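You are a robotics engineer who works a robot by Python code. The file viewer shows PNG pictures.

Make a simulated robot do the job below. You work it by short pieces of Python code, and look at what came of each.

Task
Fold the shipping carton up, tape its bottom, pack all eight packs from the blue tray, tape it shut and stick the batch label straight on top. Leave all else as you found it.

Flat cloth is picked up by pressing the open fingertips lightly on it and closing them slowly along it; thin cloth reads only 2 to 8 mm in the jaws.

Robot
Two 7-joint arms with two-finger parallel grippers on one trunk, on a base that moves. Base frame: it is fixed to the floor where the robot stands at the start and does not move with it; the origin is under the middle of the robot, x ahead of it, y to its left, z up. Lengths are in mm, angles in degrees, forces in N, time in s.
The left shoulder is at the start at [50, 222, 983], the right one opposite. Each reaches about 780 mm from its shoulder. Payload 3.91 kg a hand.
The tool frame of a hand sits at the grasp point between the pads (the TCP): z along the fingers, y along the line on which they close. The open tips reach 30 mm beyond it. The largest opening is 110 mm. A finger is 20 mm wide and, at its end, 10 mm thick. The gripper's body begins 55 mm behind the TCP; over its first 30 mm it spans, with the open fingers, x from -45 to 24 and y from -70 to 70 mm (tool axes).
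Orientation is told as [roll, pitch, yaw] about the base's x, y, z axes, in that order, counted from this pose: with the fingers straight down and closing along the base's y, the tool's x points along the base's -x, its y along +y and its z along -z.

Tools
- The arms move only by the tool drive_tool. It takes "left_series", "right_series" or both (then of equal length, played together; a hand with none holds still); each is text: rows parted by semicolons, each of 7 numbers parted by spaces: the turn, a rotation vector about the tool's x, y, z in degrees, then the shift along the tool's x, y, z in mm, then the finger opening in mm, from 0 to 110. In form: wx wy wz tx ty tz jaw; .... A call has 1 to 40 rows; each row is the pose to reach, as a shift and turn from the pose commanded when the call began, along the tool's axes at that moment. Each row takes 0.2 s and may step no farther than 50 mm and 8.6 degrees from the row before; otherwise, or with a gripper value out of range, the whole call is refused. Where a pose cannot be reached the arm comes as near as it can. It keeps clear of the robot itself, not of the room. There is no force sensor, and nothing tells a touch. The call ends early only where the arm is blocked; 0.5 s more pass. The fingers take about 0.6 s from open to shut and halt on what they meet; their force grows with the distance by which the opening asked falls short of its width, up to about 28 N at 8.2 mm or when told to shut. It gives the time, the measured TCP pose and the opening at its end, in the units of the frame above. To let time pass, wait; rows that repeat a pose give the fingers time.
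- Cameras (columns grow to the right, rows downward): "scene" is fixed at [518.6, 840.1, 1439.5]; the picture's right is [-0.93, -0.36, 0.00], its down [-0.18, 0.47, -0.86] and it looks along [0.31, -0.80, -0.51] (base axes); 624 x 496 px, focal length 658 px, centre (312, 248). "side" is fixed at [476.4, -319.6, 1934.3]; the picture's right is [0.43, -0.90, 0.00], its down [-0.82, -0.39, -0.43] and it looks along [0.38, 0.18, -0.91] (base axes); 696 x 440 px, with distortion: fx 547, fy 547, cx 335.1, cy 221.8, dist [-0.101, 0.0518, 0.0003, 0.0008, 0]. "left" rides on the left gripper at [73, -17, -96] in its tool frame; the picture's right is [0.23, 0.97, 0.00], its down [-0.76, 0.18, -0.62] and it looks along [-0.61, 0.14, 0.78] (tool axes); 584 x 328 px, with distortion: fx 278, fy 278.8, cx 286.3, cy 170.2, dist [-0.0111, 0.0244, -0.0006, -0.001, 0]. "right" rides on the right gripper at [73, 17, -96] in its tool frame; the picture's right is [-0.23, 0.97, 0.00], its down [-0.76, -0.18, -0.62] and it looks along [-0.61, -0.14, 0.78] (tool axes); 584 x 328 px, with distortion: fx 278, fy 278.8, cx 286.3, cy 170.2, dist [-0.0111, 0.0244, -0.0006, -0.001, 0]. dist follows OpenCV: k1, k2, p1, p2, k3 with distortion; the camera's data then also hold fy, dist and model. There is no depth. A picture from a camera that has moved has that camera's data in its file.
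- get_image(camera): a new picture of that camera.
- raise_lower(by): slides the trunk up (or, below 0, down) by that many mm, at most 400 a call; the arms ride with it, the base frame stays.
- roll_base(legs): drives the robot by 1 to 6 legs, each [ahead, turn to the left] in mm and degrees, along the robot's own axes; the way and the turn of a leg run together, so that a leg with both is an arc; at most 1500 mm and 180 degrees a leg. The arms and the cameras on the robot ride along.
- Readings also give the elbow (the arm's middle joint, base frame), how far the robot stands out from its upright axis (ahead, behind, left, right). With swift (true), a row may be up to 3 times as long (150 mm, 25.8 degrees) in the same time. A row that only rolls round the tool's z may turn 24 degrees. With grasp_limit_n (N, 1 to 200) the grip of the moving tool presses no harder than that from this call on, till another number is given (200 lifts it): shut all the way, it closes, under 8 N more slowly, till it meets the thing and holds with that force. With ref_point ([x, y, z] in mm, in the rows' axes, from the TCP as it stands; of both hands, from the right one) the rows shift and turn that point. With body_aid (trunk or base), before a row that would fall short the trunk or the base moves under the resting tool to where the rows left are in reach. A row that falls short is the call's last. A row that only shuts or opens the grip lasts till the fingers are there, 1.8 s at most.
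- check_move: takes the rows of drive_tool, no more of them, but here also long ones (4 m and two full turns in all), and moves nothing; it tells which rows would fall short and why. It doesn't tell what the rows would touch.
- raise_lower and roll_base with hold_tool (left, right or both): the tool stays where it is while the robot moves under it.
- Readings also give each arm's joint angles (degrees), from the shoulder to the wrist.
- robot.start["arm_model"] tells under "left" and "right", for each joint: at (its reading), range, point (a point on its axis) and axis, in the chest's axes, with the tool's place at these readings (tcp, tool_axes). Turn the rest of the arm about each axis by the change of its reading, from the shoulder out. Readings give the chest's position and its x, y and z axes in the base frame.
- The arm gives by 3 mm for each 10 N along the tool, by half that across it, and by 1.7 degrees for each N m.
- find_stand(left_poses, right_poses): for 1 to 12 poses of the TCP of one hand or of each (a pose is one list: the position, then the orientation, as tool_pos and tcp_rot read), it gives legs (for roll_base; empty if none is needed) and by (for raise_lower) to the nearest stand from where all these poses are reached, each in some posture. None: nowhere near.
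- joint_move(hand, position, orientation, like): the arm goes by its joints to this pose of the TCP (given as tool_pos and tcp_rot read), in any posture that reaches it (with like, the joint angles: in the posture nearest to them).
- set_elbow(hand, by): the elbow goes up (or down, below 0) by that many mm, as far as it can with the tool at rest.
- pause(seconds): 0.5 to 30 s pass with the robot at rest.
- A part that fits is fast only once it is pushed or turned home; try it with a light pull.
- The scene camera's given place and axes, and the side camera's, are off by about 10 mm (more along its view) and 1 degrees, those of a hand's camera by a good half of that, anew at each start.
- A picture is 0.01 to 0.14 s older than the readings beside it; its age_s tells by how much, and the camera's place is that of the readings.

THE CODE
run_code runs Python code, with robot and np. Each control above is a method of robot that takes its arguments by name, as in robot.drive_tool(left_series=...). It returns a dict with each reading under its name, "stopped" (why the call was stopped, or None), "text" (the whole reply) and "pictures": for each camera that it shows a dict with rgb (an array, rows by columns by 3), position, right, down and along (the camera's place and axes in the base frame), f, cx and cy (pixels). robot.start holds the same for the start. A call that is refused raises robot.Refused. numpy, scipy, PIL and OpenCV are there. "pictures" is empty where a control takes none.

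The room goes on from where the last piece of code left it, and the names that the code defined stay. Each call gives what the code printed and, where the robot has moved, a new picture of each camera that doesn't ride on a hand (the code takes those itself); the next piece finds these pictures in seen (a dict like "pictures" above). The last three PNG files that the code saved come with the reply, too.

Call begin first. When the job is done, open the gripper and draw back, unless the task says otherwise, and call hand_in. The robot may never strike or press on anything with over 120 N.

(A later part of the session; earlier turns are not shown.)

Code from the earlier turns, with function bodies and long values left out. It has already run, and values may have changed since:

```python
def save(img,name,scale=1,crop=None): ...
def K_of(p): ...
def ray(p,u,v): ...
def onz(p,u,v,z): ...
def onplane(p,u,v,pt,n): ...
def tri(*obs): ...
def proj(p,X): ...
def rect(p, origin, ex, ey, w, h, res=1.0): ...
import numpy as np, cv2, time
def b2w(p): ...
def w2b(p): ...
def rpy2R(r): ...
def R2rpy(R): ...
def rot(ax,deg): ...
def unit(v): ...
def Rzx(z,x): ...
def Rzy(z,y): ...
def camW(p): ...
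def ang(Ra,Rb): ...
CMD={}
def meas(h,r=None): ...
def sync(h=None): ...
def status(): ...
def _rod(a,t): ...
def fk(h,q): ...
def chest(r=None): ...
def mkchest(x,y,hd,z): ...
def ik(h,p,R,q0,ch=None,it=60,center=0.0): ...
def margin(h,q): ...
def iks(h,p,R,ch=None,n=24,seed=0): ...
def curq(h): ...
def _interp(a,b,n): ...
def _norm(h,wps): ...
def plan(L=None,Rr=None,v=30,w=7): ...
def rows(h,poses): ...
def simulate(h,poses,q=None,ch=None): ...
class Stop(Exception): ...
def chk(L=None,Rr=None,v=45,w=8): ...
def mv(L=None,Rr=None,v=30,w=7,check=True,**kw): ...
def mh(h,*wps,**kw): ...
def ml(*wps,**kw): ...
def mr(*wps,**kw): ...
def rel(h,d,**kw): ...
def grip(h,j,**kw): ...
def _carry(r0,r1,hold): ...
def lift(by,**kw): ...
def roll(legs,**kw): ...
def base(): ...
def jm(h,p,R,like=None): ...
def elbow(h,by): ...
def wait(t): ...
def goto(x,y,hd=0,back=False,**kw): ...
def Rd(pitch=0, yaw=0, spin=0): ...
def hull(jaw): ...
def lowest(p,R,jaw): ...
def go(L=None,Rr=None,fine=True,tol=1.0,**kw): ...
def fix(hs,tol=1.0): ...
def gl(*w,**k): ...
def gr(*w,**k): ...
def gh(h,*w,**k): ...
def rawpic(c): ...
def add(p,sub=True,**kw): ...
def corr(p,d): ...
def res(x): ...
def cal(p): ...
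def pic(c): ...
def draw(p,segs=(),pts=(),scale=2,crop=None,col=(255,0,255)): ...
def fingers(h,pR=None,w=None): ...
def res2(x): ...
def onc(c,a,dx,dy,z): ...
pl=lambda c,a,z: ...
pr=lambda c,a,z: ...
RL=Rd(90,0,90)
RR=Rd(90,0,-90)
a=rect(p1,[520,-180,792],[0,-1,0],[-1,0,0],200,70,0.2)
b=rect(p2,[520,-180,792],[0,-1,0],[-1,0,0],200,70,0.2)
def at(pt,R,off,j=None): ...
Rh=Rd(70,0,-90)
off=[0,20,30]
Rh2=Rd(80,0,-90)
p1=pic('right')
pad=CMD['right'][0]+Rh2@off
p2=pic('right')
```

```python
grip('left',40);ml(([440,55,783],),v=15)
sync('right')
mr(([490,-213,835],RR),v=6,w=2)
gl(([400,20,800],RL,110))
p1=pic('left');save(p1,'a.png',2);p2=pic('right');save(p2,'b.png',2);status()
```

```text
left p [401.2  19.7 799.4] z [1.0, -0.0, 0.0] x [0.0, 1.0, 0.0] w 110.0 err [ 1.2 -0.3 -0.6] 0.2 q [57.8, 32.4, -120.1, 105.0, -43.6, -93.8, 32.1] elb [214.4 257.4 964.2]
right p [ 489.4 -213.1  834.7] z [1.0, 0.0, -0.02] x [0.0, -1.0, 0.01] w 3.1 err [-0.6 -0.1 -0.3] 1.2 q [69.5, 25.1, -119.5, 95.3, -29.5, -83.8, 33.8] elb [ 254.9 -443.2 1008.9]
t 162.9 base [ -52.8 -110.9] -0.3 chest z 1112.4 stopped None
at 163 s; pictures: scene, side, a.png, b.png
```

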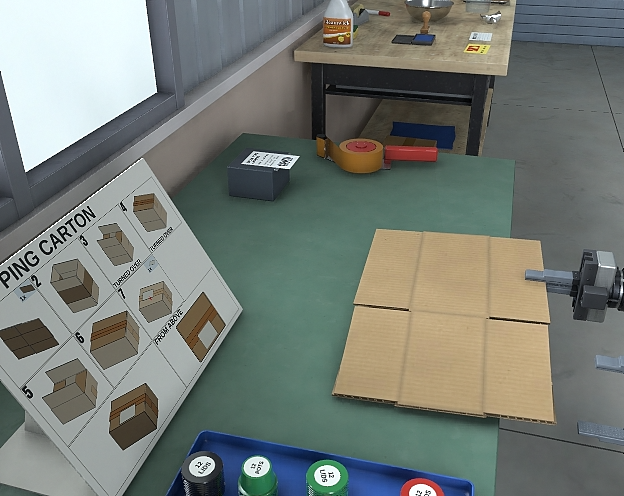

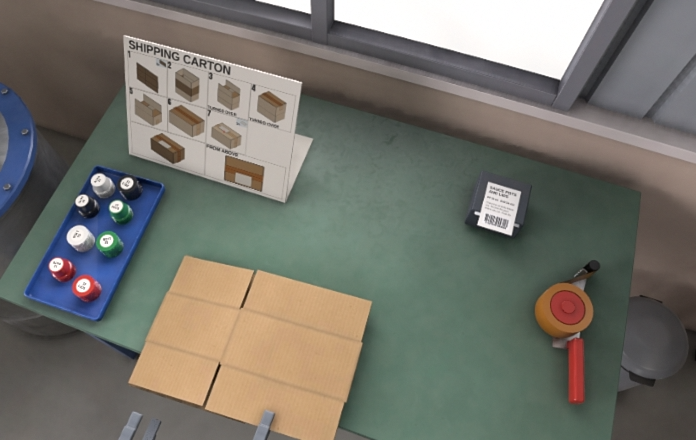

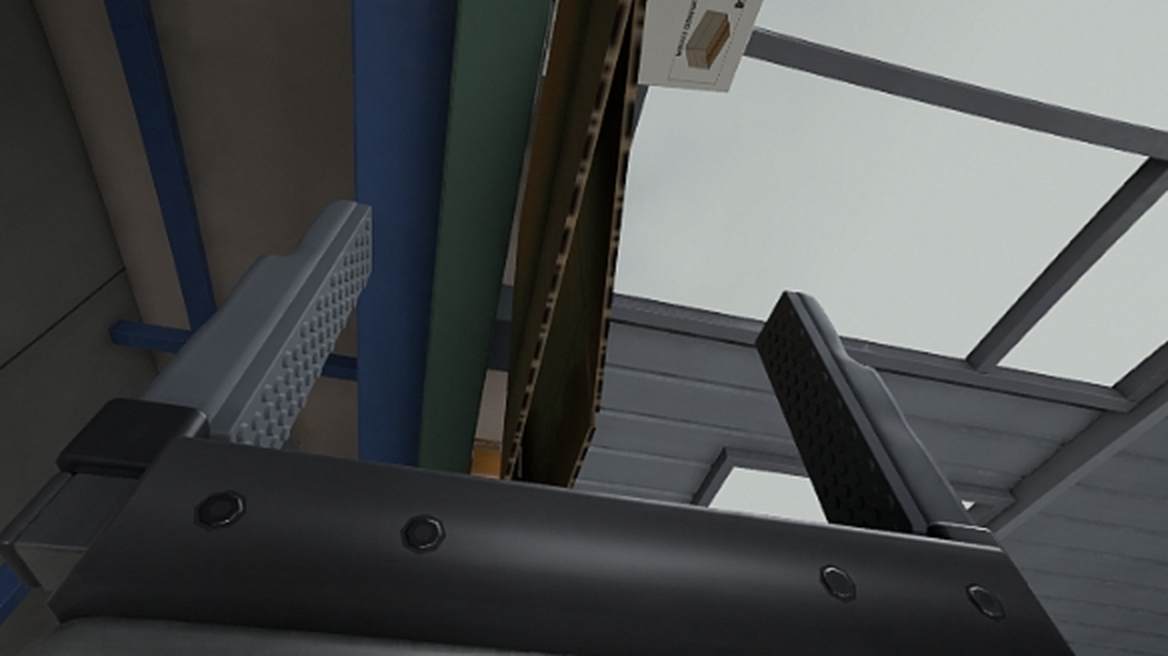

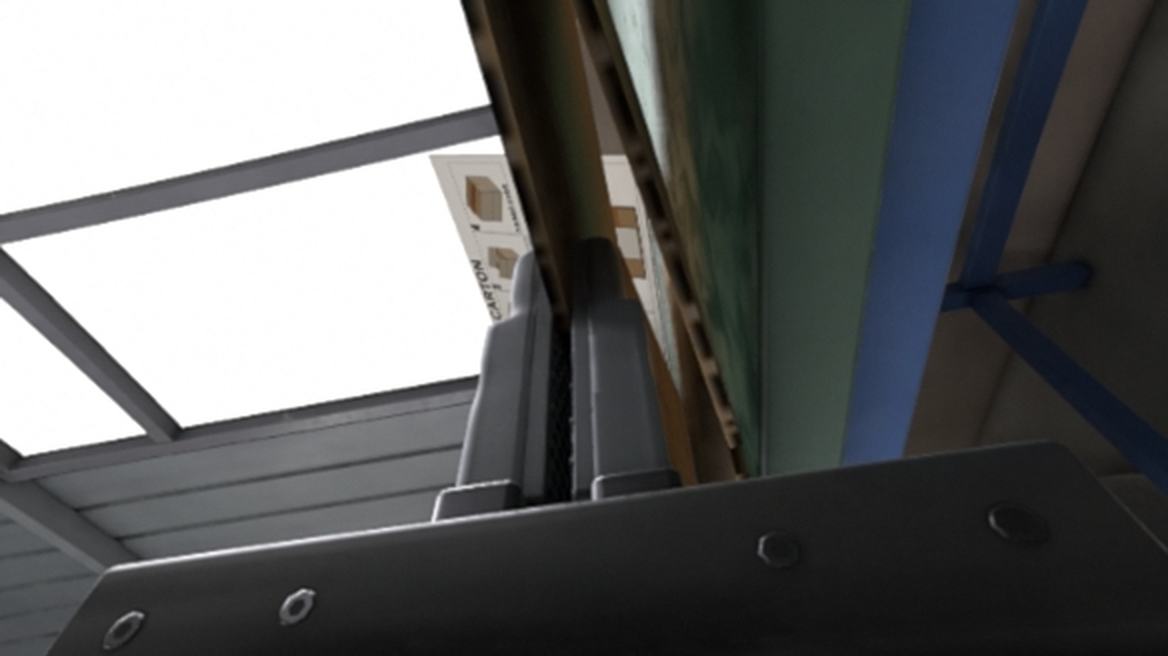

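```python
def grid(im,o,ex,ey,res,step=20,labx=None,laby=None):
    im=im.copy();H,W=im.shape[:2];o=np.array(o,float);ex=np.array(ex,float);ey=np.array(ey,float)
    ix=int(np.argmax(np.abs(ex)));iy=int(np.argmax(np.abs(ey)))
    for idx,e,N,vert in((ix,ex,W,True),(iy,ey,H,False)):
        a,b=sorted([o[idx],o[idx]+e[idx]*N*res])
        for t in np.arange(np.ceil(a/step)*step,b,step):
            k=int(round((t-o[idx])/e[idx]/res))
            if vert: cv2.line(im,(k,0),(k,8),(255,255,0),1);cv2.putText(im,'%d'%t,(k-14,22),0,0.4,(255,255,0),1)
            else: cv2.line(im,(0,k),(8,k),(255,255,0),1);cv2.putText(im,'%d'%t,(10,k+4),0,0.4,(255,255,0),1)
    return im
def gam(im,g=0.6): return (255*(im/255.)**g).astype(np.uint8)
def rg(p,o,ex,ey,w,h,res,step=20,g=1): return grid(gam(rect(p,o,ex,ey,w,h,res),g),o,ex,ey,res,step)
D=pic('side');save(rg(D,[850,200,825],[0,-1,0],[-1,0,0],600,420,0.5),'b.png')
save(rg(p1,[479,110,860],[0,-1,0],[0,0,-1],260,100,0.2,g=0.6),'a.png')
```

```text
at 163 s; pictures: b.png, a.png
```

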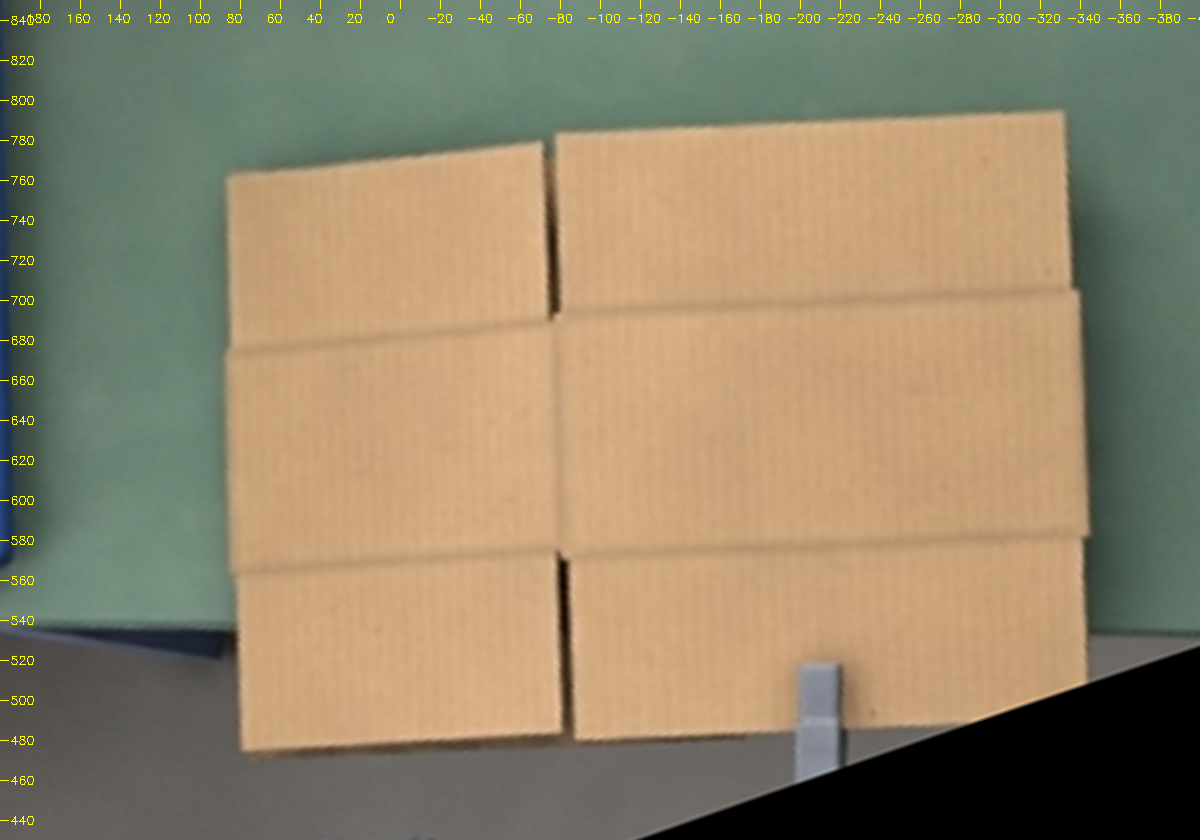

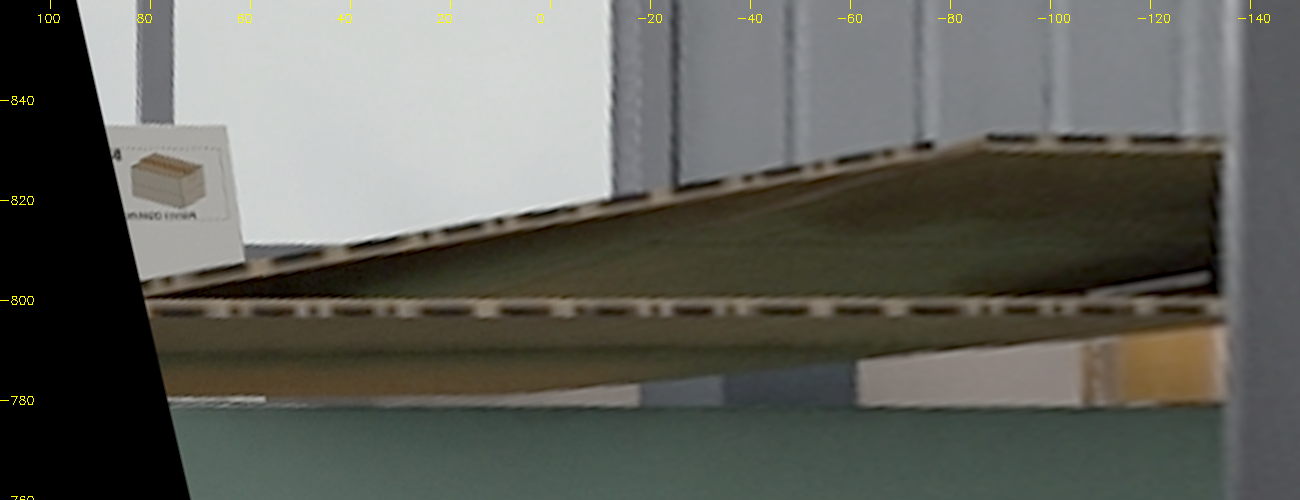

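```python
RL2=Rd(87,2,90)
gl(([425,-42,800],RL2,12))
ml(([484,-40,797],),v=6)
p1=pic('left')
print(grip('left',0));p2=pic('left')
save(np.vstack([gam(draw(p1,scale=3,crop=(100,40,430,220))),gam(draw(p2,scale=3,crop=(100,40,430,220)))]),'a.png');status()
```

```text
2.7
left p [483.7 -40.7 797.3] z [1.0, 0.04, -0.05] x [-0.04, 1.0, -0.01] w 2.7 err [-0.3 -0.7  0.3] 0.3 q [59.5, 19.0, -111.9, 86.3, -31.8, -83.4, 30.5] elb [244.2 193.9 960.4]
right p [ 489.4 -212.9  834.6] z [1.0, 0.0, -0.02] x [0.0, -1.0, 0.0] w 3.1 err [-0.6  0.1 -0.4] 1.1 q [69.4, 25.1, -119.5, 95.3, -29.5, -83.8, 33.8] elb [ 254.9 -442.4 1006.5]
t 167.9 base [ -52.8 -110.9] -0.3 chest z 1112.5 stopped None
at 168 s; pictures: scene, side, a.png
```

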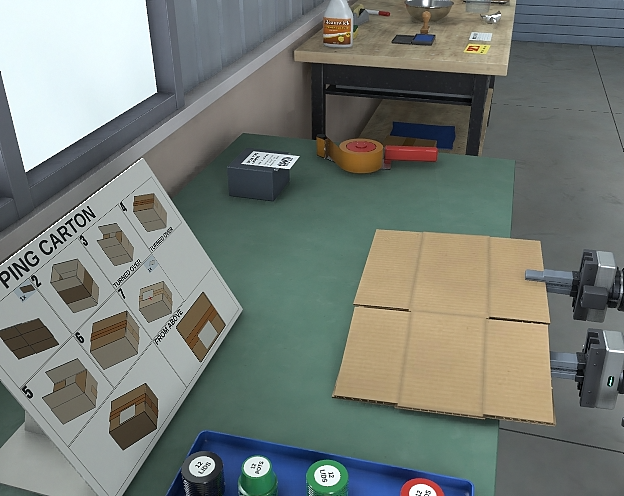

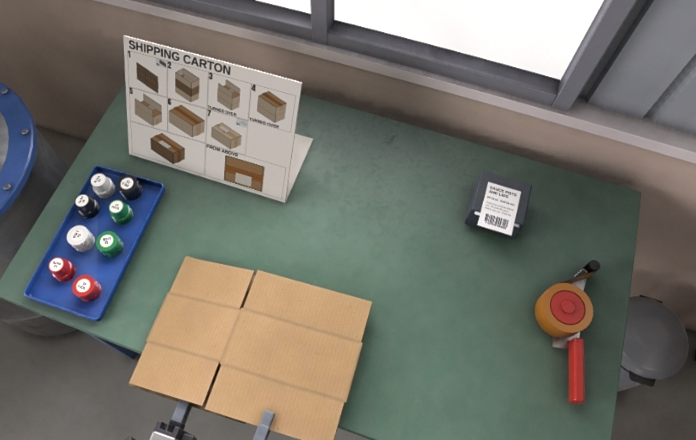

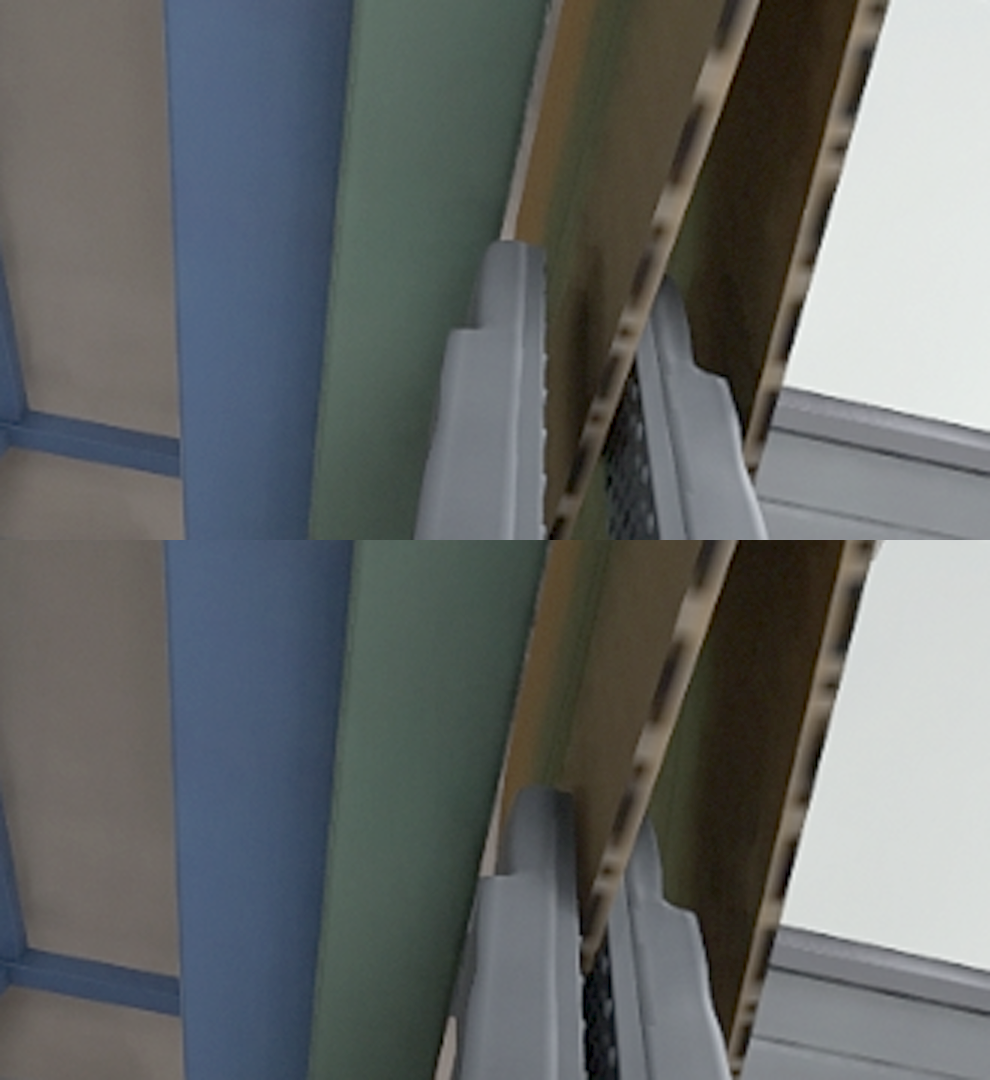

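```python
A_=178.;yawc=2.4
eyc=rot('z',yawc)@np.array([0,1.,0])
pL0=np.array([484,-40,781.]);RL3=Rd(90,2,90)
bR=np.array([490,-213,781.])+A_*np.cos(np.radians(11.5))*eyc
def upper(th): return bR+A_*(-np.cos(np.radians(th))*eyc+np.sin(np.radians(th))*np.array([0,0,1.]))
print(chk([(pL0,RL3)],[(upper(t),RR) for t in range(15,126,10)]))
mv([(pL0,RL3)],[(upper(12),RR)],v=6)
mr(*[(upper(t),RR) for t in range(15,51,5)],v=16)
status()
```

```text
right hand would fall short: row 12 (row 12: the arm would meet the other arm; short by 9.0 mm and 0.0 degrees; the last pose is in reach with the trunk moved by -50.0 mm; with body_aid the robot looks for a place from which the rows are in reach)
left p [485.4 -37.4 781.8] z [1.0, 0.04, 0.01] x [-0.04, 1.0, -0.0] w 2.7 err [1.4 2.6 0.8] 0.6 q [56.9, 17.0, -113.0, 80.2, -36.1, -83.9, 34.2] elb [238.  182.4 949.8]
right p [ 486.8 -155.8  917.6] z [1.0, 0.0, -0.0] x [0.0, -1.0, 0.0] w 3.1 err [-0.7 -2.8  0.2] 0.1 q [76.2, 20.2, -112.6, 102.5, -20.4, -88.8, 22.8] elb [ 272.8 -417.9 1037.8]
t 171.0 base [ -52.8 -110.9] -0.3 chest z 1112.4 stopped None
at 171 s; pictures: scene, side
```

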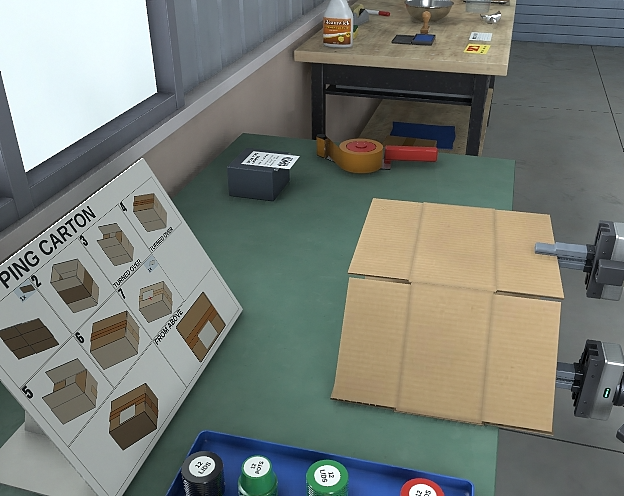

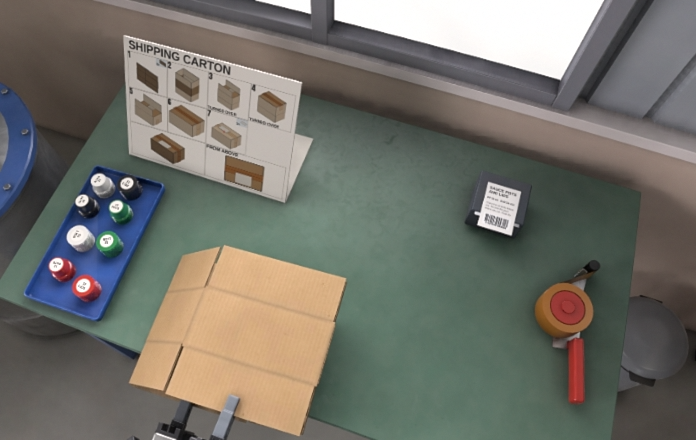

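```python
A_=179.
bR=bR+eyc*0.0
mr(*[(upper(t),RR) for t in range(55,91,5)],v=16)
status()
S=pic('scene');save(draw(S,scale=3,crop=(300,150,624,450)),'a.png')
save(gam(pic('right')['rgb']),'b.png',2)
save(gam(pic('left')['rgb']),'c.png',2)
```

```text
left p [485.6 -37.6 781.9] z [1.0, 0.04, 0.01] x [-0.04, 1.0, -0.0] w 2.7 err [1.6 2.4 0.9] 0.7 q [56.9, 16.9, -113.0, 80.2, -36.1, -83.9, 34.1] elb [238.  182.4 949.8]
right p [481.3 -39.2 964. ] z [1.0, -0.0, 0.01] x [-0.0, -1.0, 0.0] w 3.1 err [-1.4 -0.5  4. ] 0.8 q [77.5, 0.5, -105.8, 90.2, -12.8, -93.1, 15.5] elb [ 287.9 -316.5 1042.5]
t 173.0 base [ -52.8 -110.9] -0.3 chest z 1112.4 stopped None
at 173 s; pictures: scene, side, a.png, b.png, c.png
```

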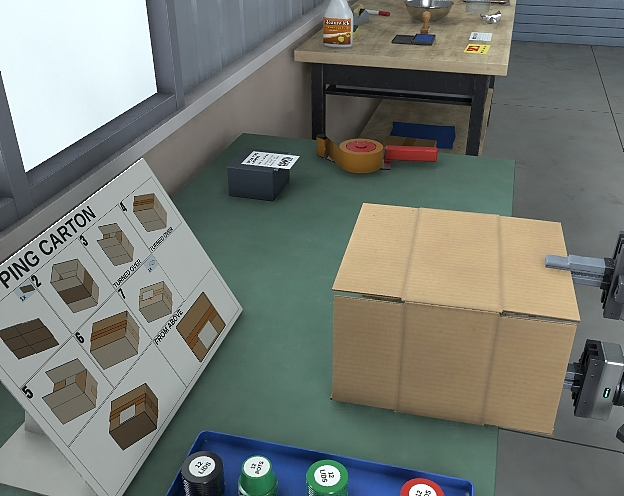

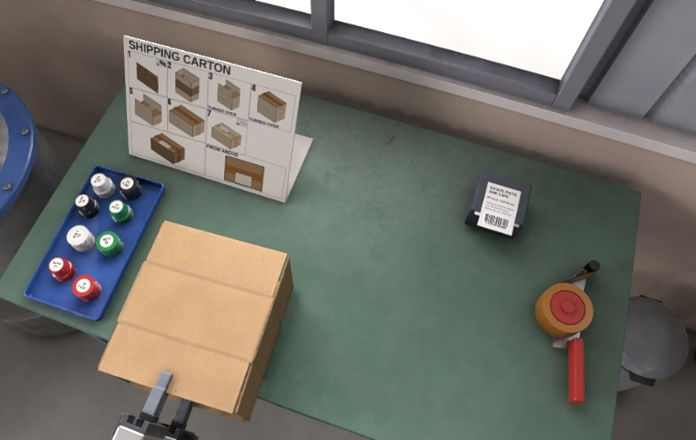

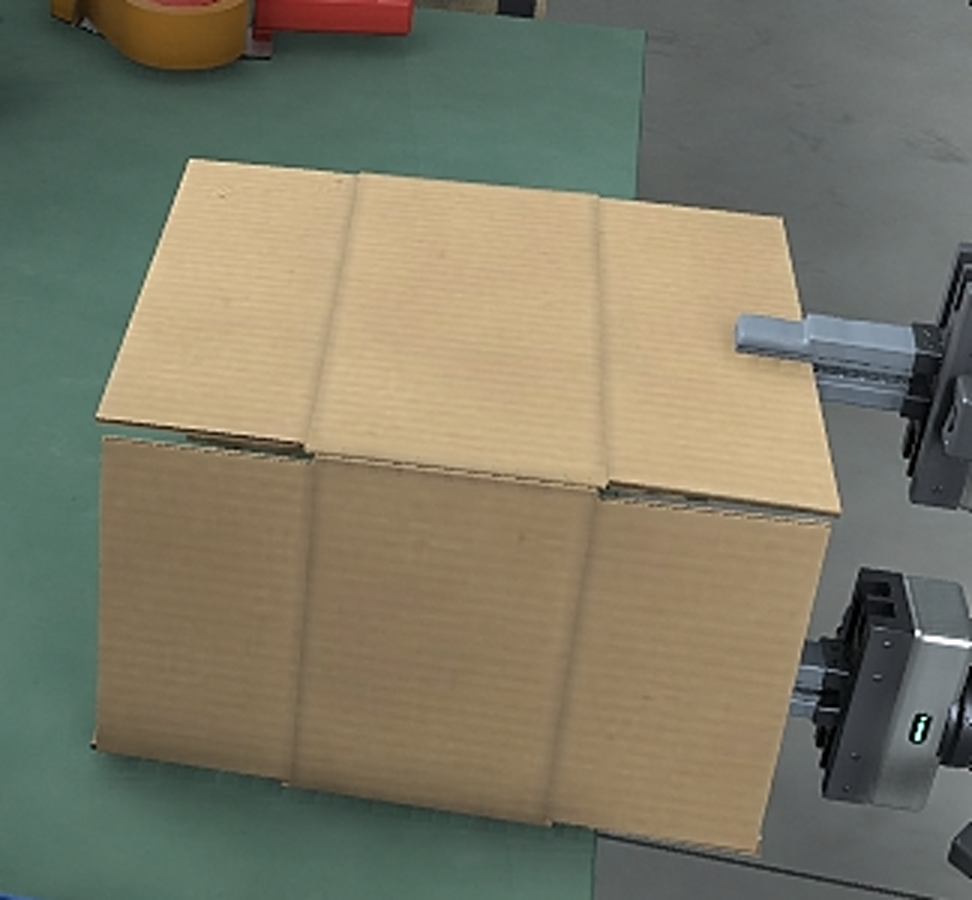

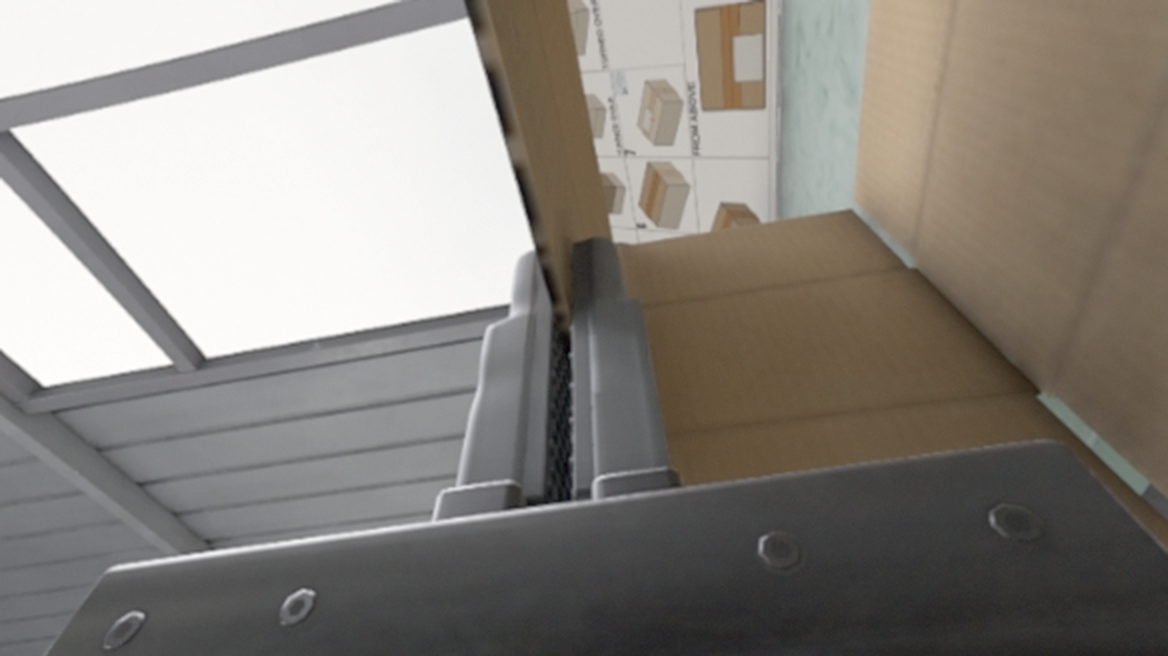

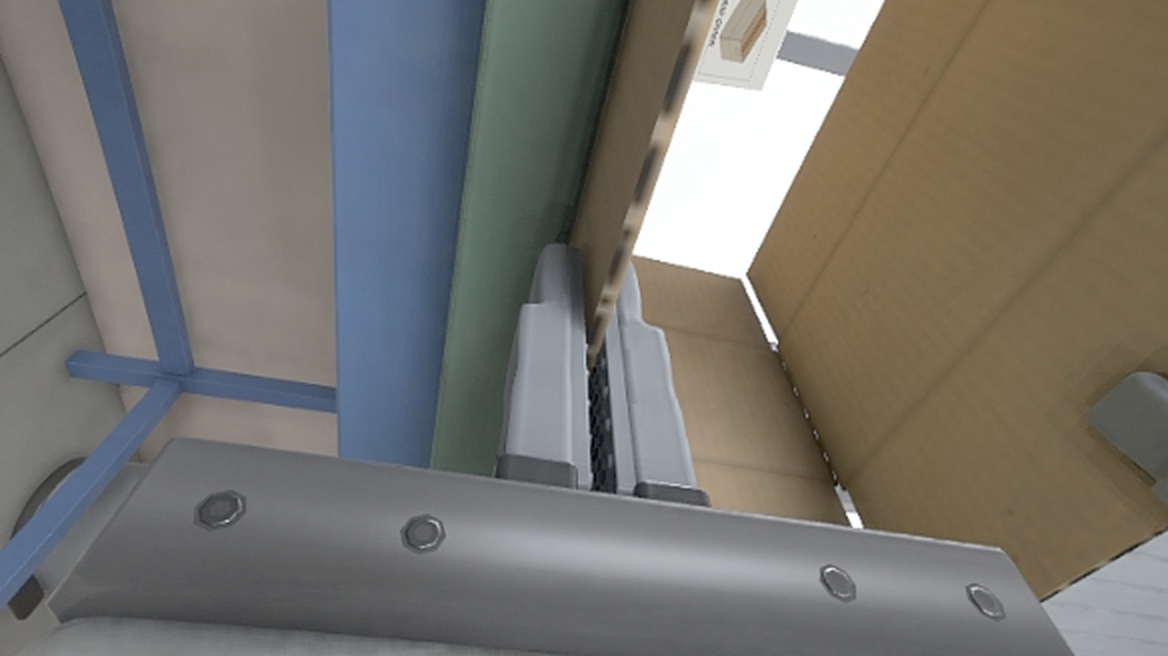

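```python
D=pic('side')
def un(uv,sc,crop): return (np.array(uv,float)+0.5)/sc-0.5+np.array(crop[:2])
sp={'FR':(190,159),'FL':(97,417),'NR':(783,217),'NL':(840,514)}
dp={'FL':(163,221),'FR':(289,253),'NL':(99,369),'NR':(235,413)}
Q={k:tri((S,*un(sp[k],3,(300,150))),(D,*dp[k])) for k in sp}
for k in Q: print(k,Q[k])
zt=np.mean([Q[k][0][2] for k in Q])
for k,uv in {'wFR':(361,173),'wNR':(598,195),'wFL':(308,455),'wNL':(606,488)}.items(): print(k,onz(S,*un(uv,3,(300,150)),zt))
for k,uv in {'bF':(287,785),'bN':(552,826)}.items(): print(k,onz(S,*un(uv,3,(300,150)),780))
mr((CMD['right'][0]+[0,0,3],),check=False)
grip('right',30);wait(1)
S2=pic('scene');save(draw(S2,scale=3,crop=(300,150,624,450)),'a.png');status()
```

```text
FR (array([ 790.3, -159.3,  963.8]), [1.0, 1.0])
FL (array([774.5, 100.2, 966.7]), [0.8, 0.8])
NR (array([ 485.9, -174.9,  962.8]), [1.0, 1.0])
NL (array([474.1,  83.1, 962.9]), [0.4, 0.4])
wFR [ 698.2 -165.6  964.1]
wNR [ 576.4 -172.5  964.1]
wFL [684.5 100.3 964.1]
wNL [564.2  91.4 964.1]
bF [682.  102.2 780. ]
bN [562.6  95.8 780. ]
left p [485.8 -39.4 779.9] z [1.0, 0.04, 0.01] x [-0.04, 1.0, -0.0] w 2.7 err [ 1.8  0.6 -1.1] 0.6 q [56.9, 16.9, -113.0, 80.4, -36.2, -84.1, 34.0] elb [237.5 178.3 948. ]
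right p [483.9 -39.6 963.2] z [1.0, -0.0, -0.02] x [0.0, -1.0, 0.01] w 29.9 err [ 1.2 -0.9  0.2] 0.9 q [77.6, 0.8, -105.2, 90.5, -11.3, -92.6, 14.7] elb [ 289.2 -318.1 1044.3]
t 175.3 base [ -52.8 -110.9] -0.3 chest z 1112.3 stopped None
at 175 s; pictures: scene, side, a.png
```

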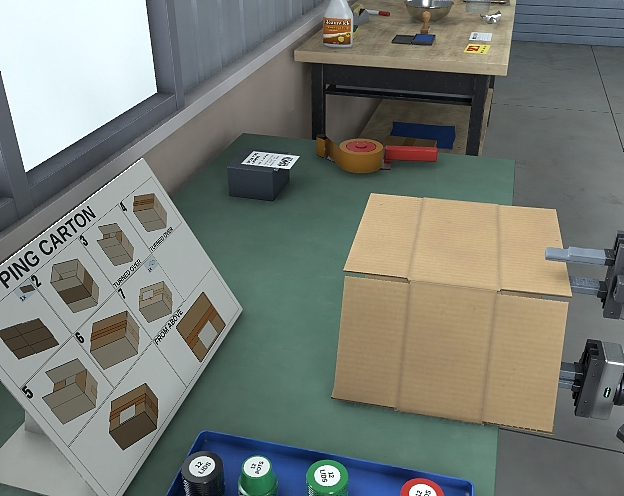

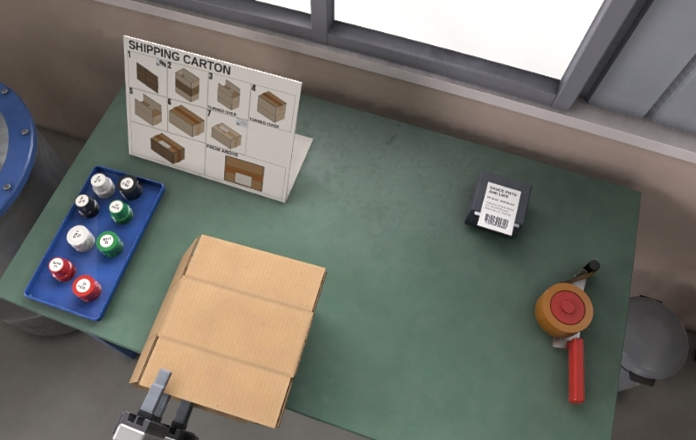

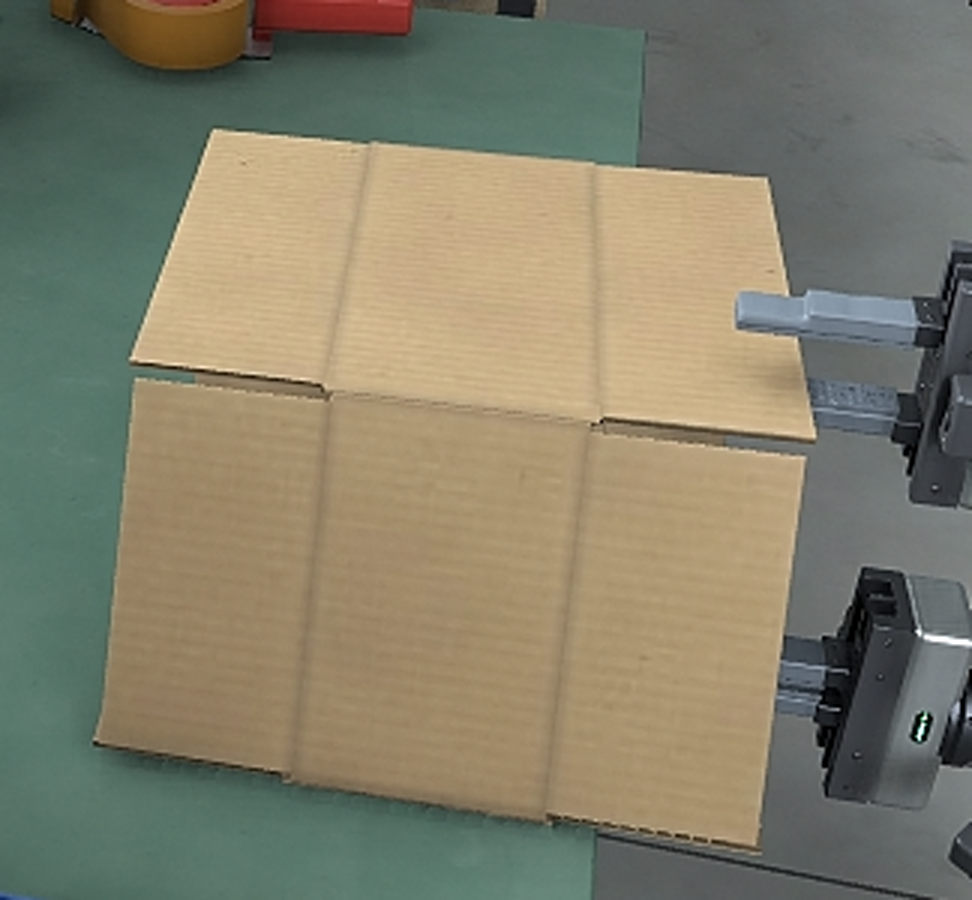

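```python
sync('right')
def shear():
    D=pic('side');S=pic('scene');return S,D
mr(([489,-190,963],RR,40),v=12)
S,D=shear();a=draw(S,scale=2,crop=(300,150,624,450))
mr(([489,-195,945],RR,40),v=5);wait(0.5)
S,D=shear();b=draw(S,scale=2,crop=(300,150,624,450))
save(np.hstack([a,b]),'a.png');save(gam(pic('right')['rgb']),'b.png',2);status()
```

```text
left p [484.4 -40.6 780.9] z [1.0, 0.03, 0.01] x [-0.03, 1.0, -0.0] w 2.7 err [ 0.4 -0.6 -0.1] 0.5 q [57.3, 17.3, -113.1, 81.4, -36.2, -83.9, 33.7] elb [240.2 182.3 945.5]
right p [ 488.2 -194.7  942.8] z [1.0, -0.01, -0.0] x [-0.01, -1.0, -0.01] w 40.2 err [-0.8  0.3 -2.2] 0.4 q [80.3, 28.2, -112.3, 110.0, -19.3, -87.3, 22.0] elb [ 263.4 -456.1 1055. ]
t 180.2 base [ -52.8 -110.9] -0.3 chest z 1109.1 stopped None
at 180 s; pictures: scene, side, a.png, b.png
```

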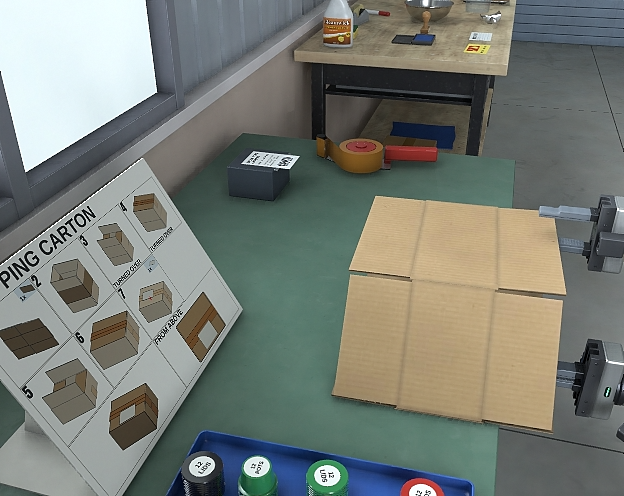

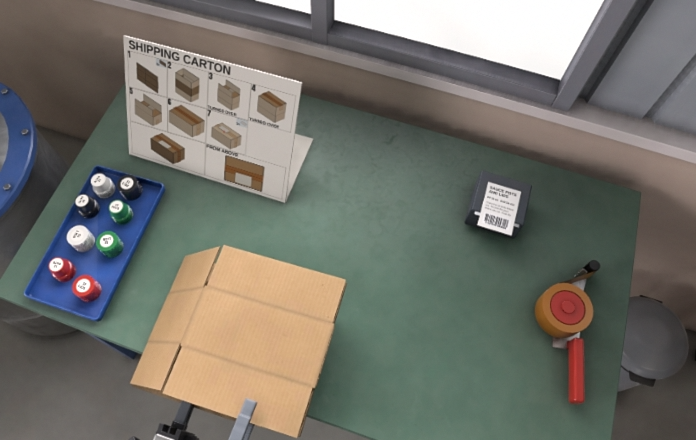

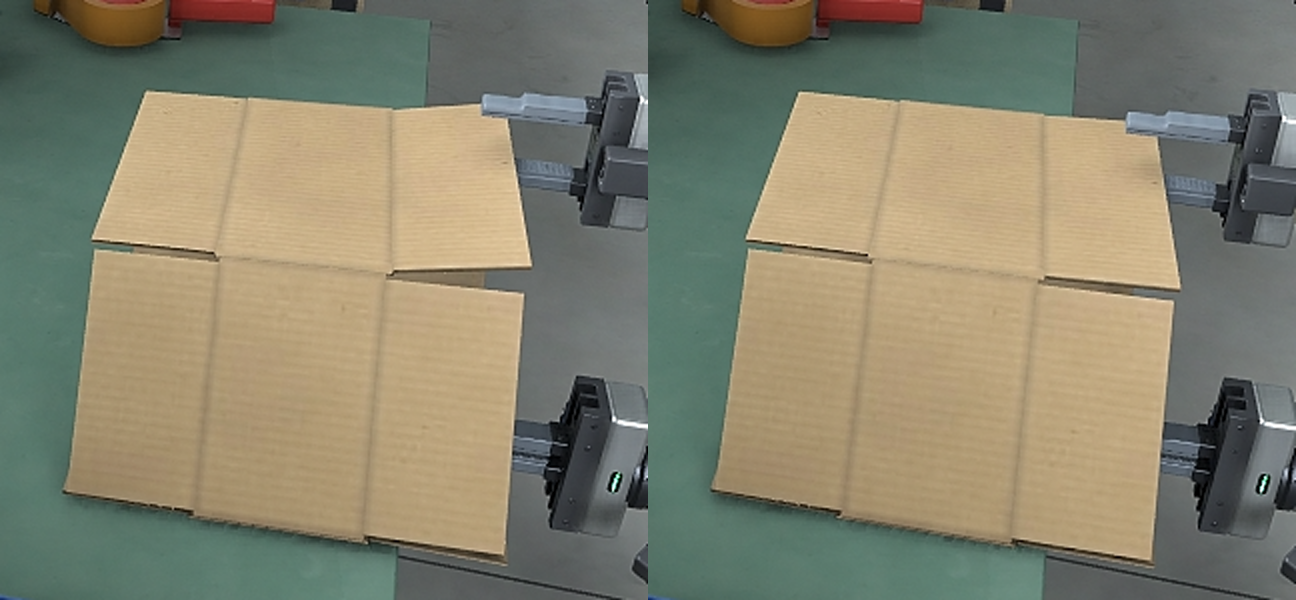

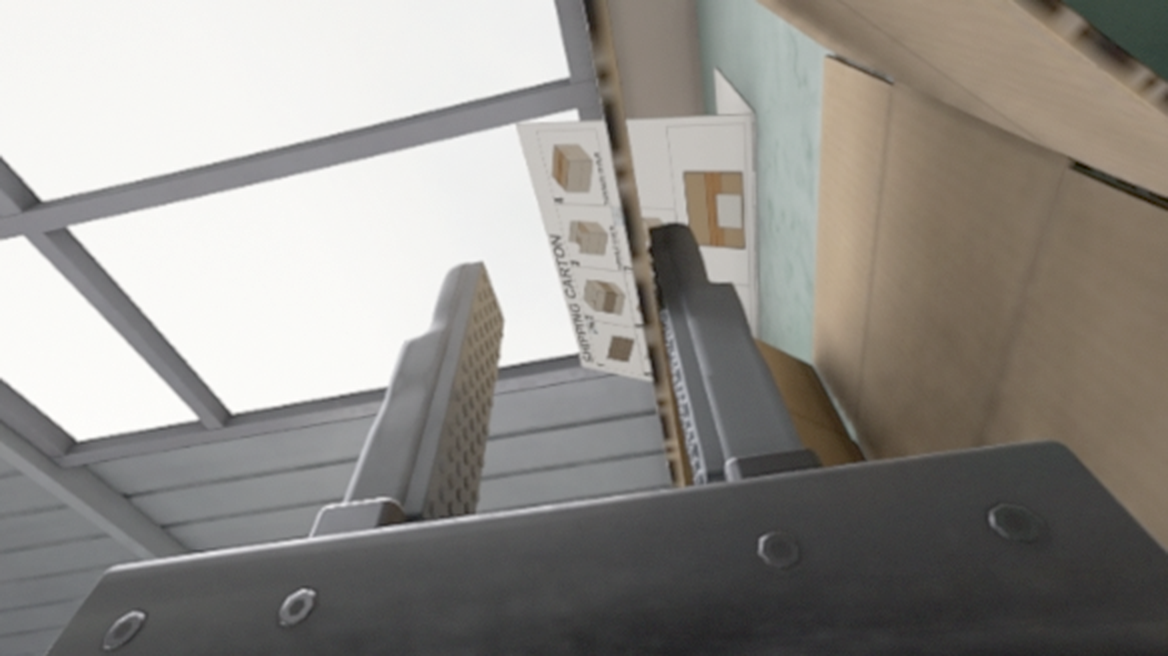

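```python
mr(([489,-195,935],RR,70),v=5);wait(1)
p=pic('right');save(rg(p,[487,-120,980],[0,-1,0],[0,0,-1],240,210,0.3,g=0.7),'a.png');status()
```

```text
left p [484.4 -40.6 781. ] z [1.0, 0.03, 0.01] x [-0.03, 1.0, -0.0] w 2.7 err [ 0.4 -0.6 -0. ] 0.5 q [57.3, 17.3, -113.1, 81.4, -36.2, -83.9, 33.7] elb [240.2 182.3 945.5]
right p [ 488.  -195.   933.2] z [1.0, -0.01, -0.0] x [-0.01, -1.0, -0.01] w 70.3 err [-1.   0.  -1.8] 0.4 q [79.1, 27.8, -112.7, 108.9, -20.5, -87.2, 22.7] elb [ 264.2 -456.7 1050.2]
t 181.9 base [ -52.8 -110.9] -0.3 chest z 1109.1 stopped None
at 182 s; pictures: scene, side, a.png
```

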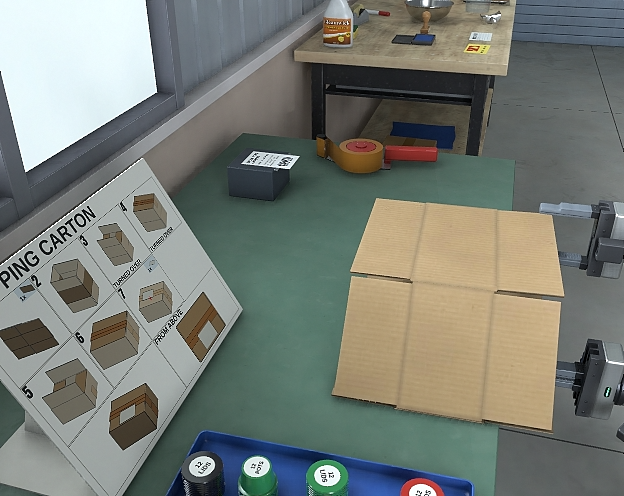

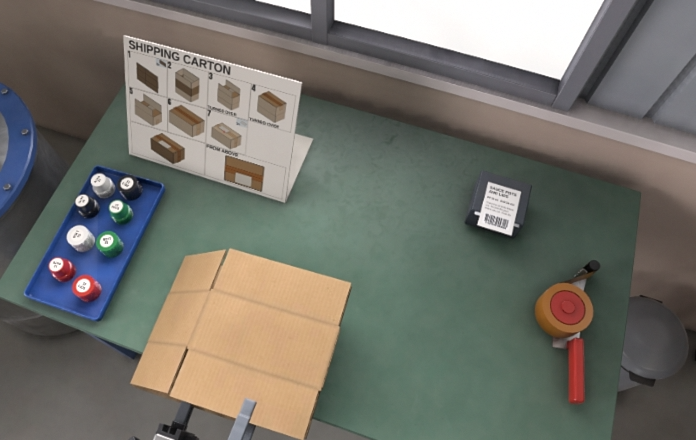

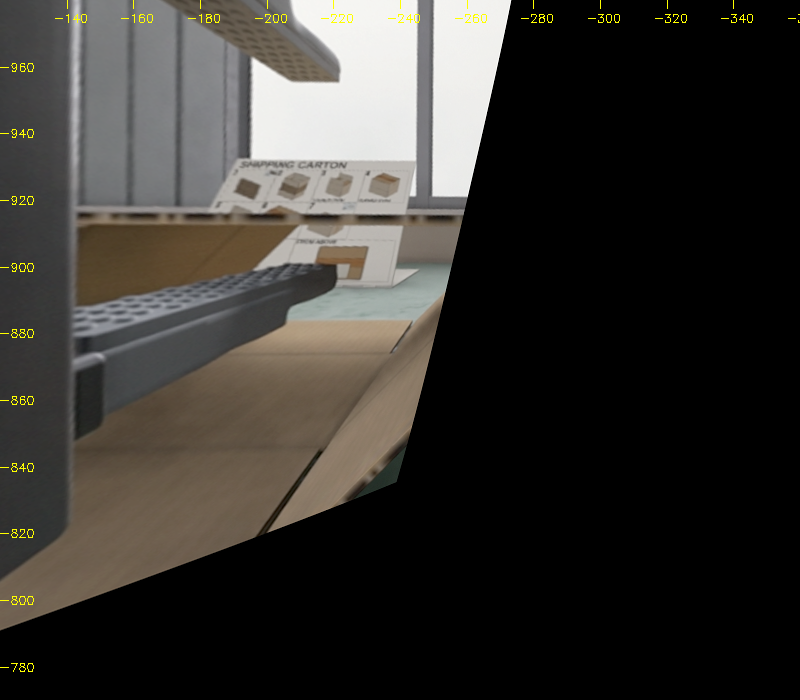

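```python
grip('left',20)
RLs=Rd(90,-22,90);RRs=Rd(90,27,-90)
go([([425,-35,781],RL3,20),([425,70,781],RLs,16)],[([430,-200,920],RR,40),([435,-295,915],RRs,24)])
p=pic('right');p2=pic('left');D=pic('side')
save(np.hstack([rg(p,[492,-200,960],[0,-1,0],[0,0,-1],160,140,0.25,g=0.7),rg(p2,[473,130,880],[0,-1,0],[0,0,-1],160,140,0.25,g=0.7)]),'a.png')
save(np.hstack([rg(D,[850,160,781],[0,-1,0],[-1,0,0],300,420,0.5),rg(D,[850,-20,916],[0,-1,0],[-1,0,0],320,420,0.5)]),'b.png');status()
```

```text
left p [426.5  70.3 781.4] z [0.93, -0.37, -0.0] x [0.37, 0.93, 0.0] w 16.0 err [1.5 0.3 0.4] 0.2 q [61.8, 46.7, -124.5, 97.2, -67.5, -65.8, 53.6] elb [ 184.7  318.1 1000.1]
right p [ 433.4 -296.9  914.1] z [0.89, 0.45, 0.0] x [0.45, -0.89, -0.01] w 24.3 err [-1.6 -1.9 -0.9] 0.4 q [82.4, 62.0, -124.5, 118.3, -60.9, -49.1, 46.9] elb [ 149.4 -585.  1080.6]
t 185.5 base [ -52.8 -110.9] -0.3 chest z 1113.5 stopped None
at 186 s; pictures: scene, side, a.png, b.png
```

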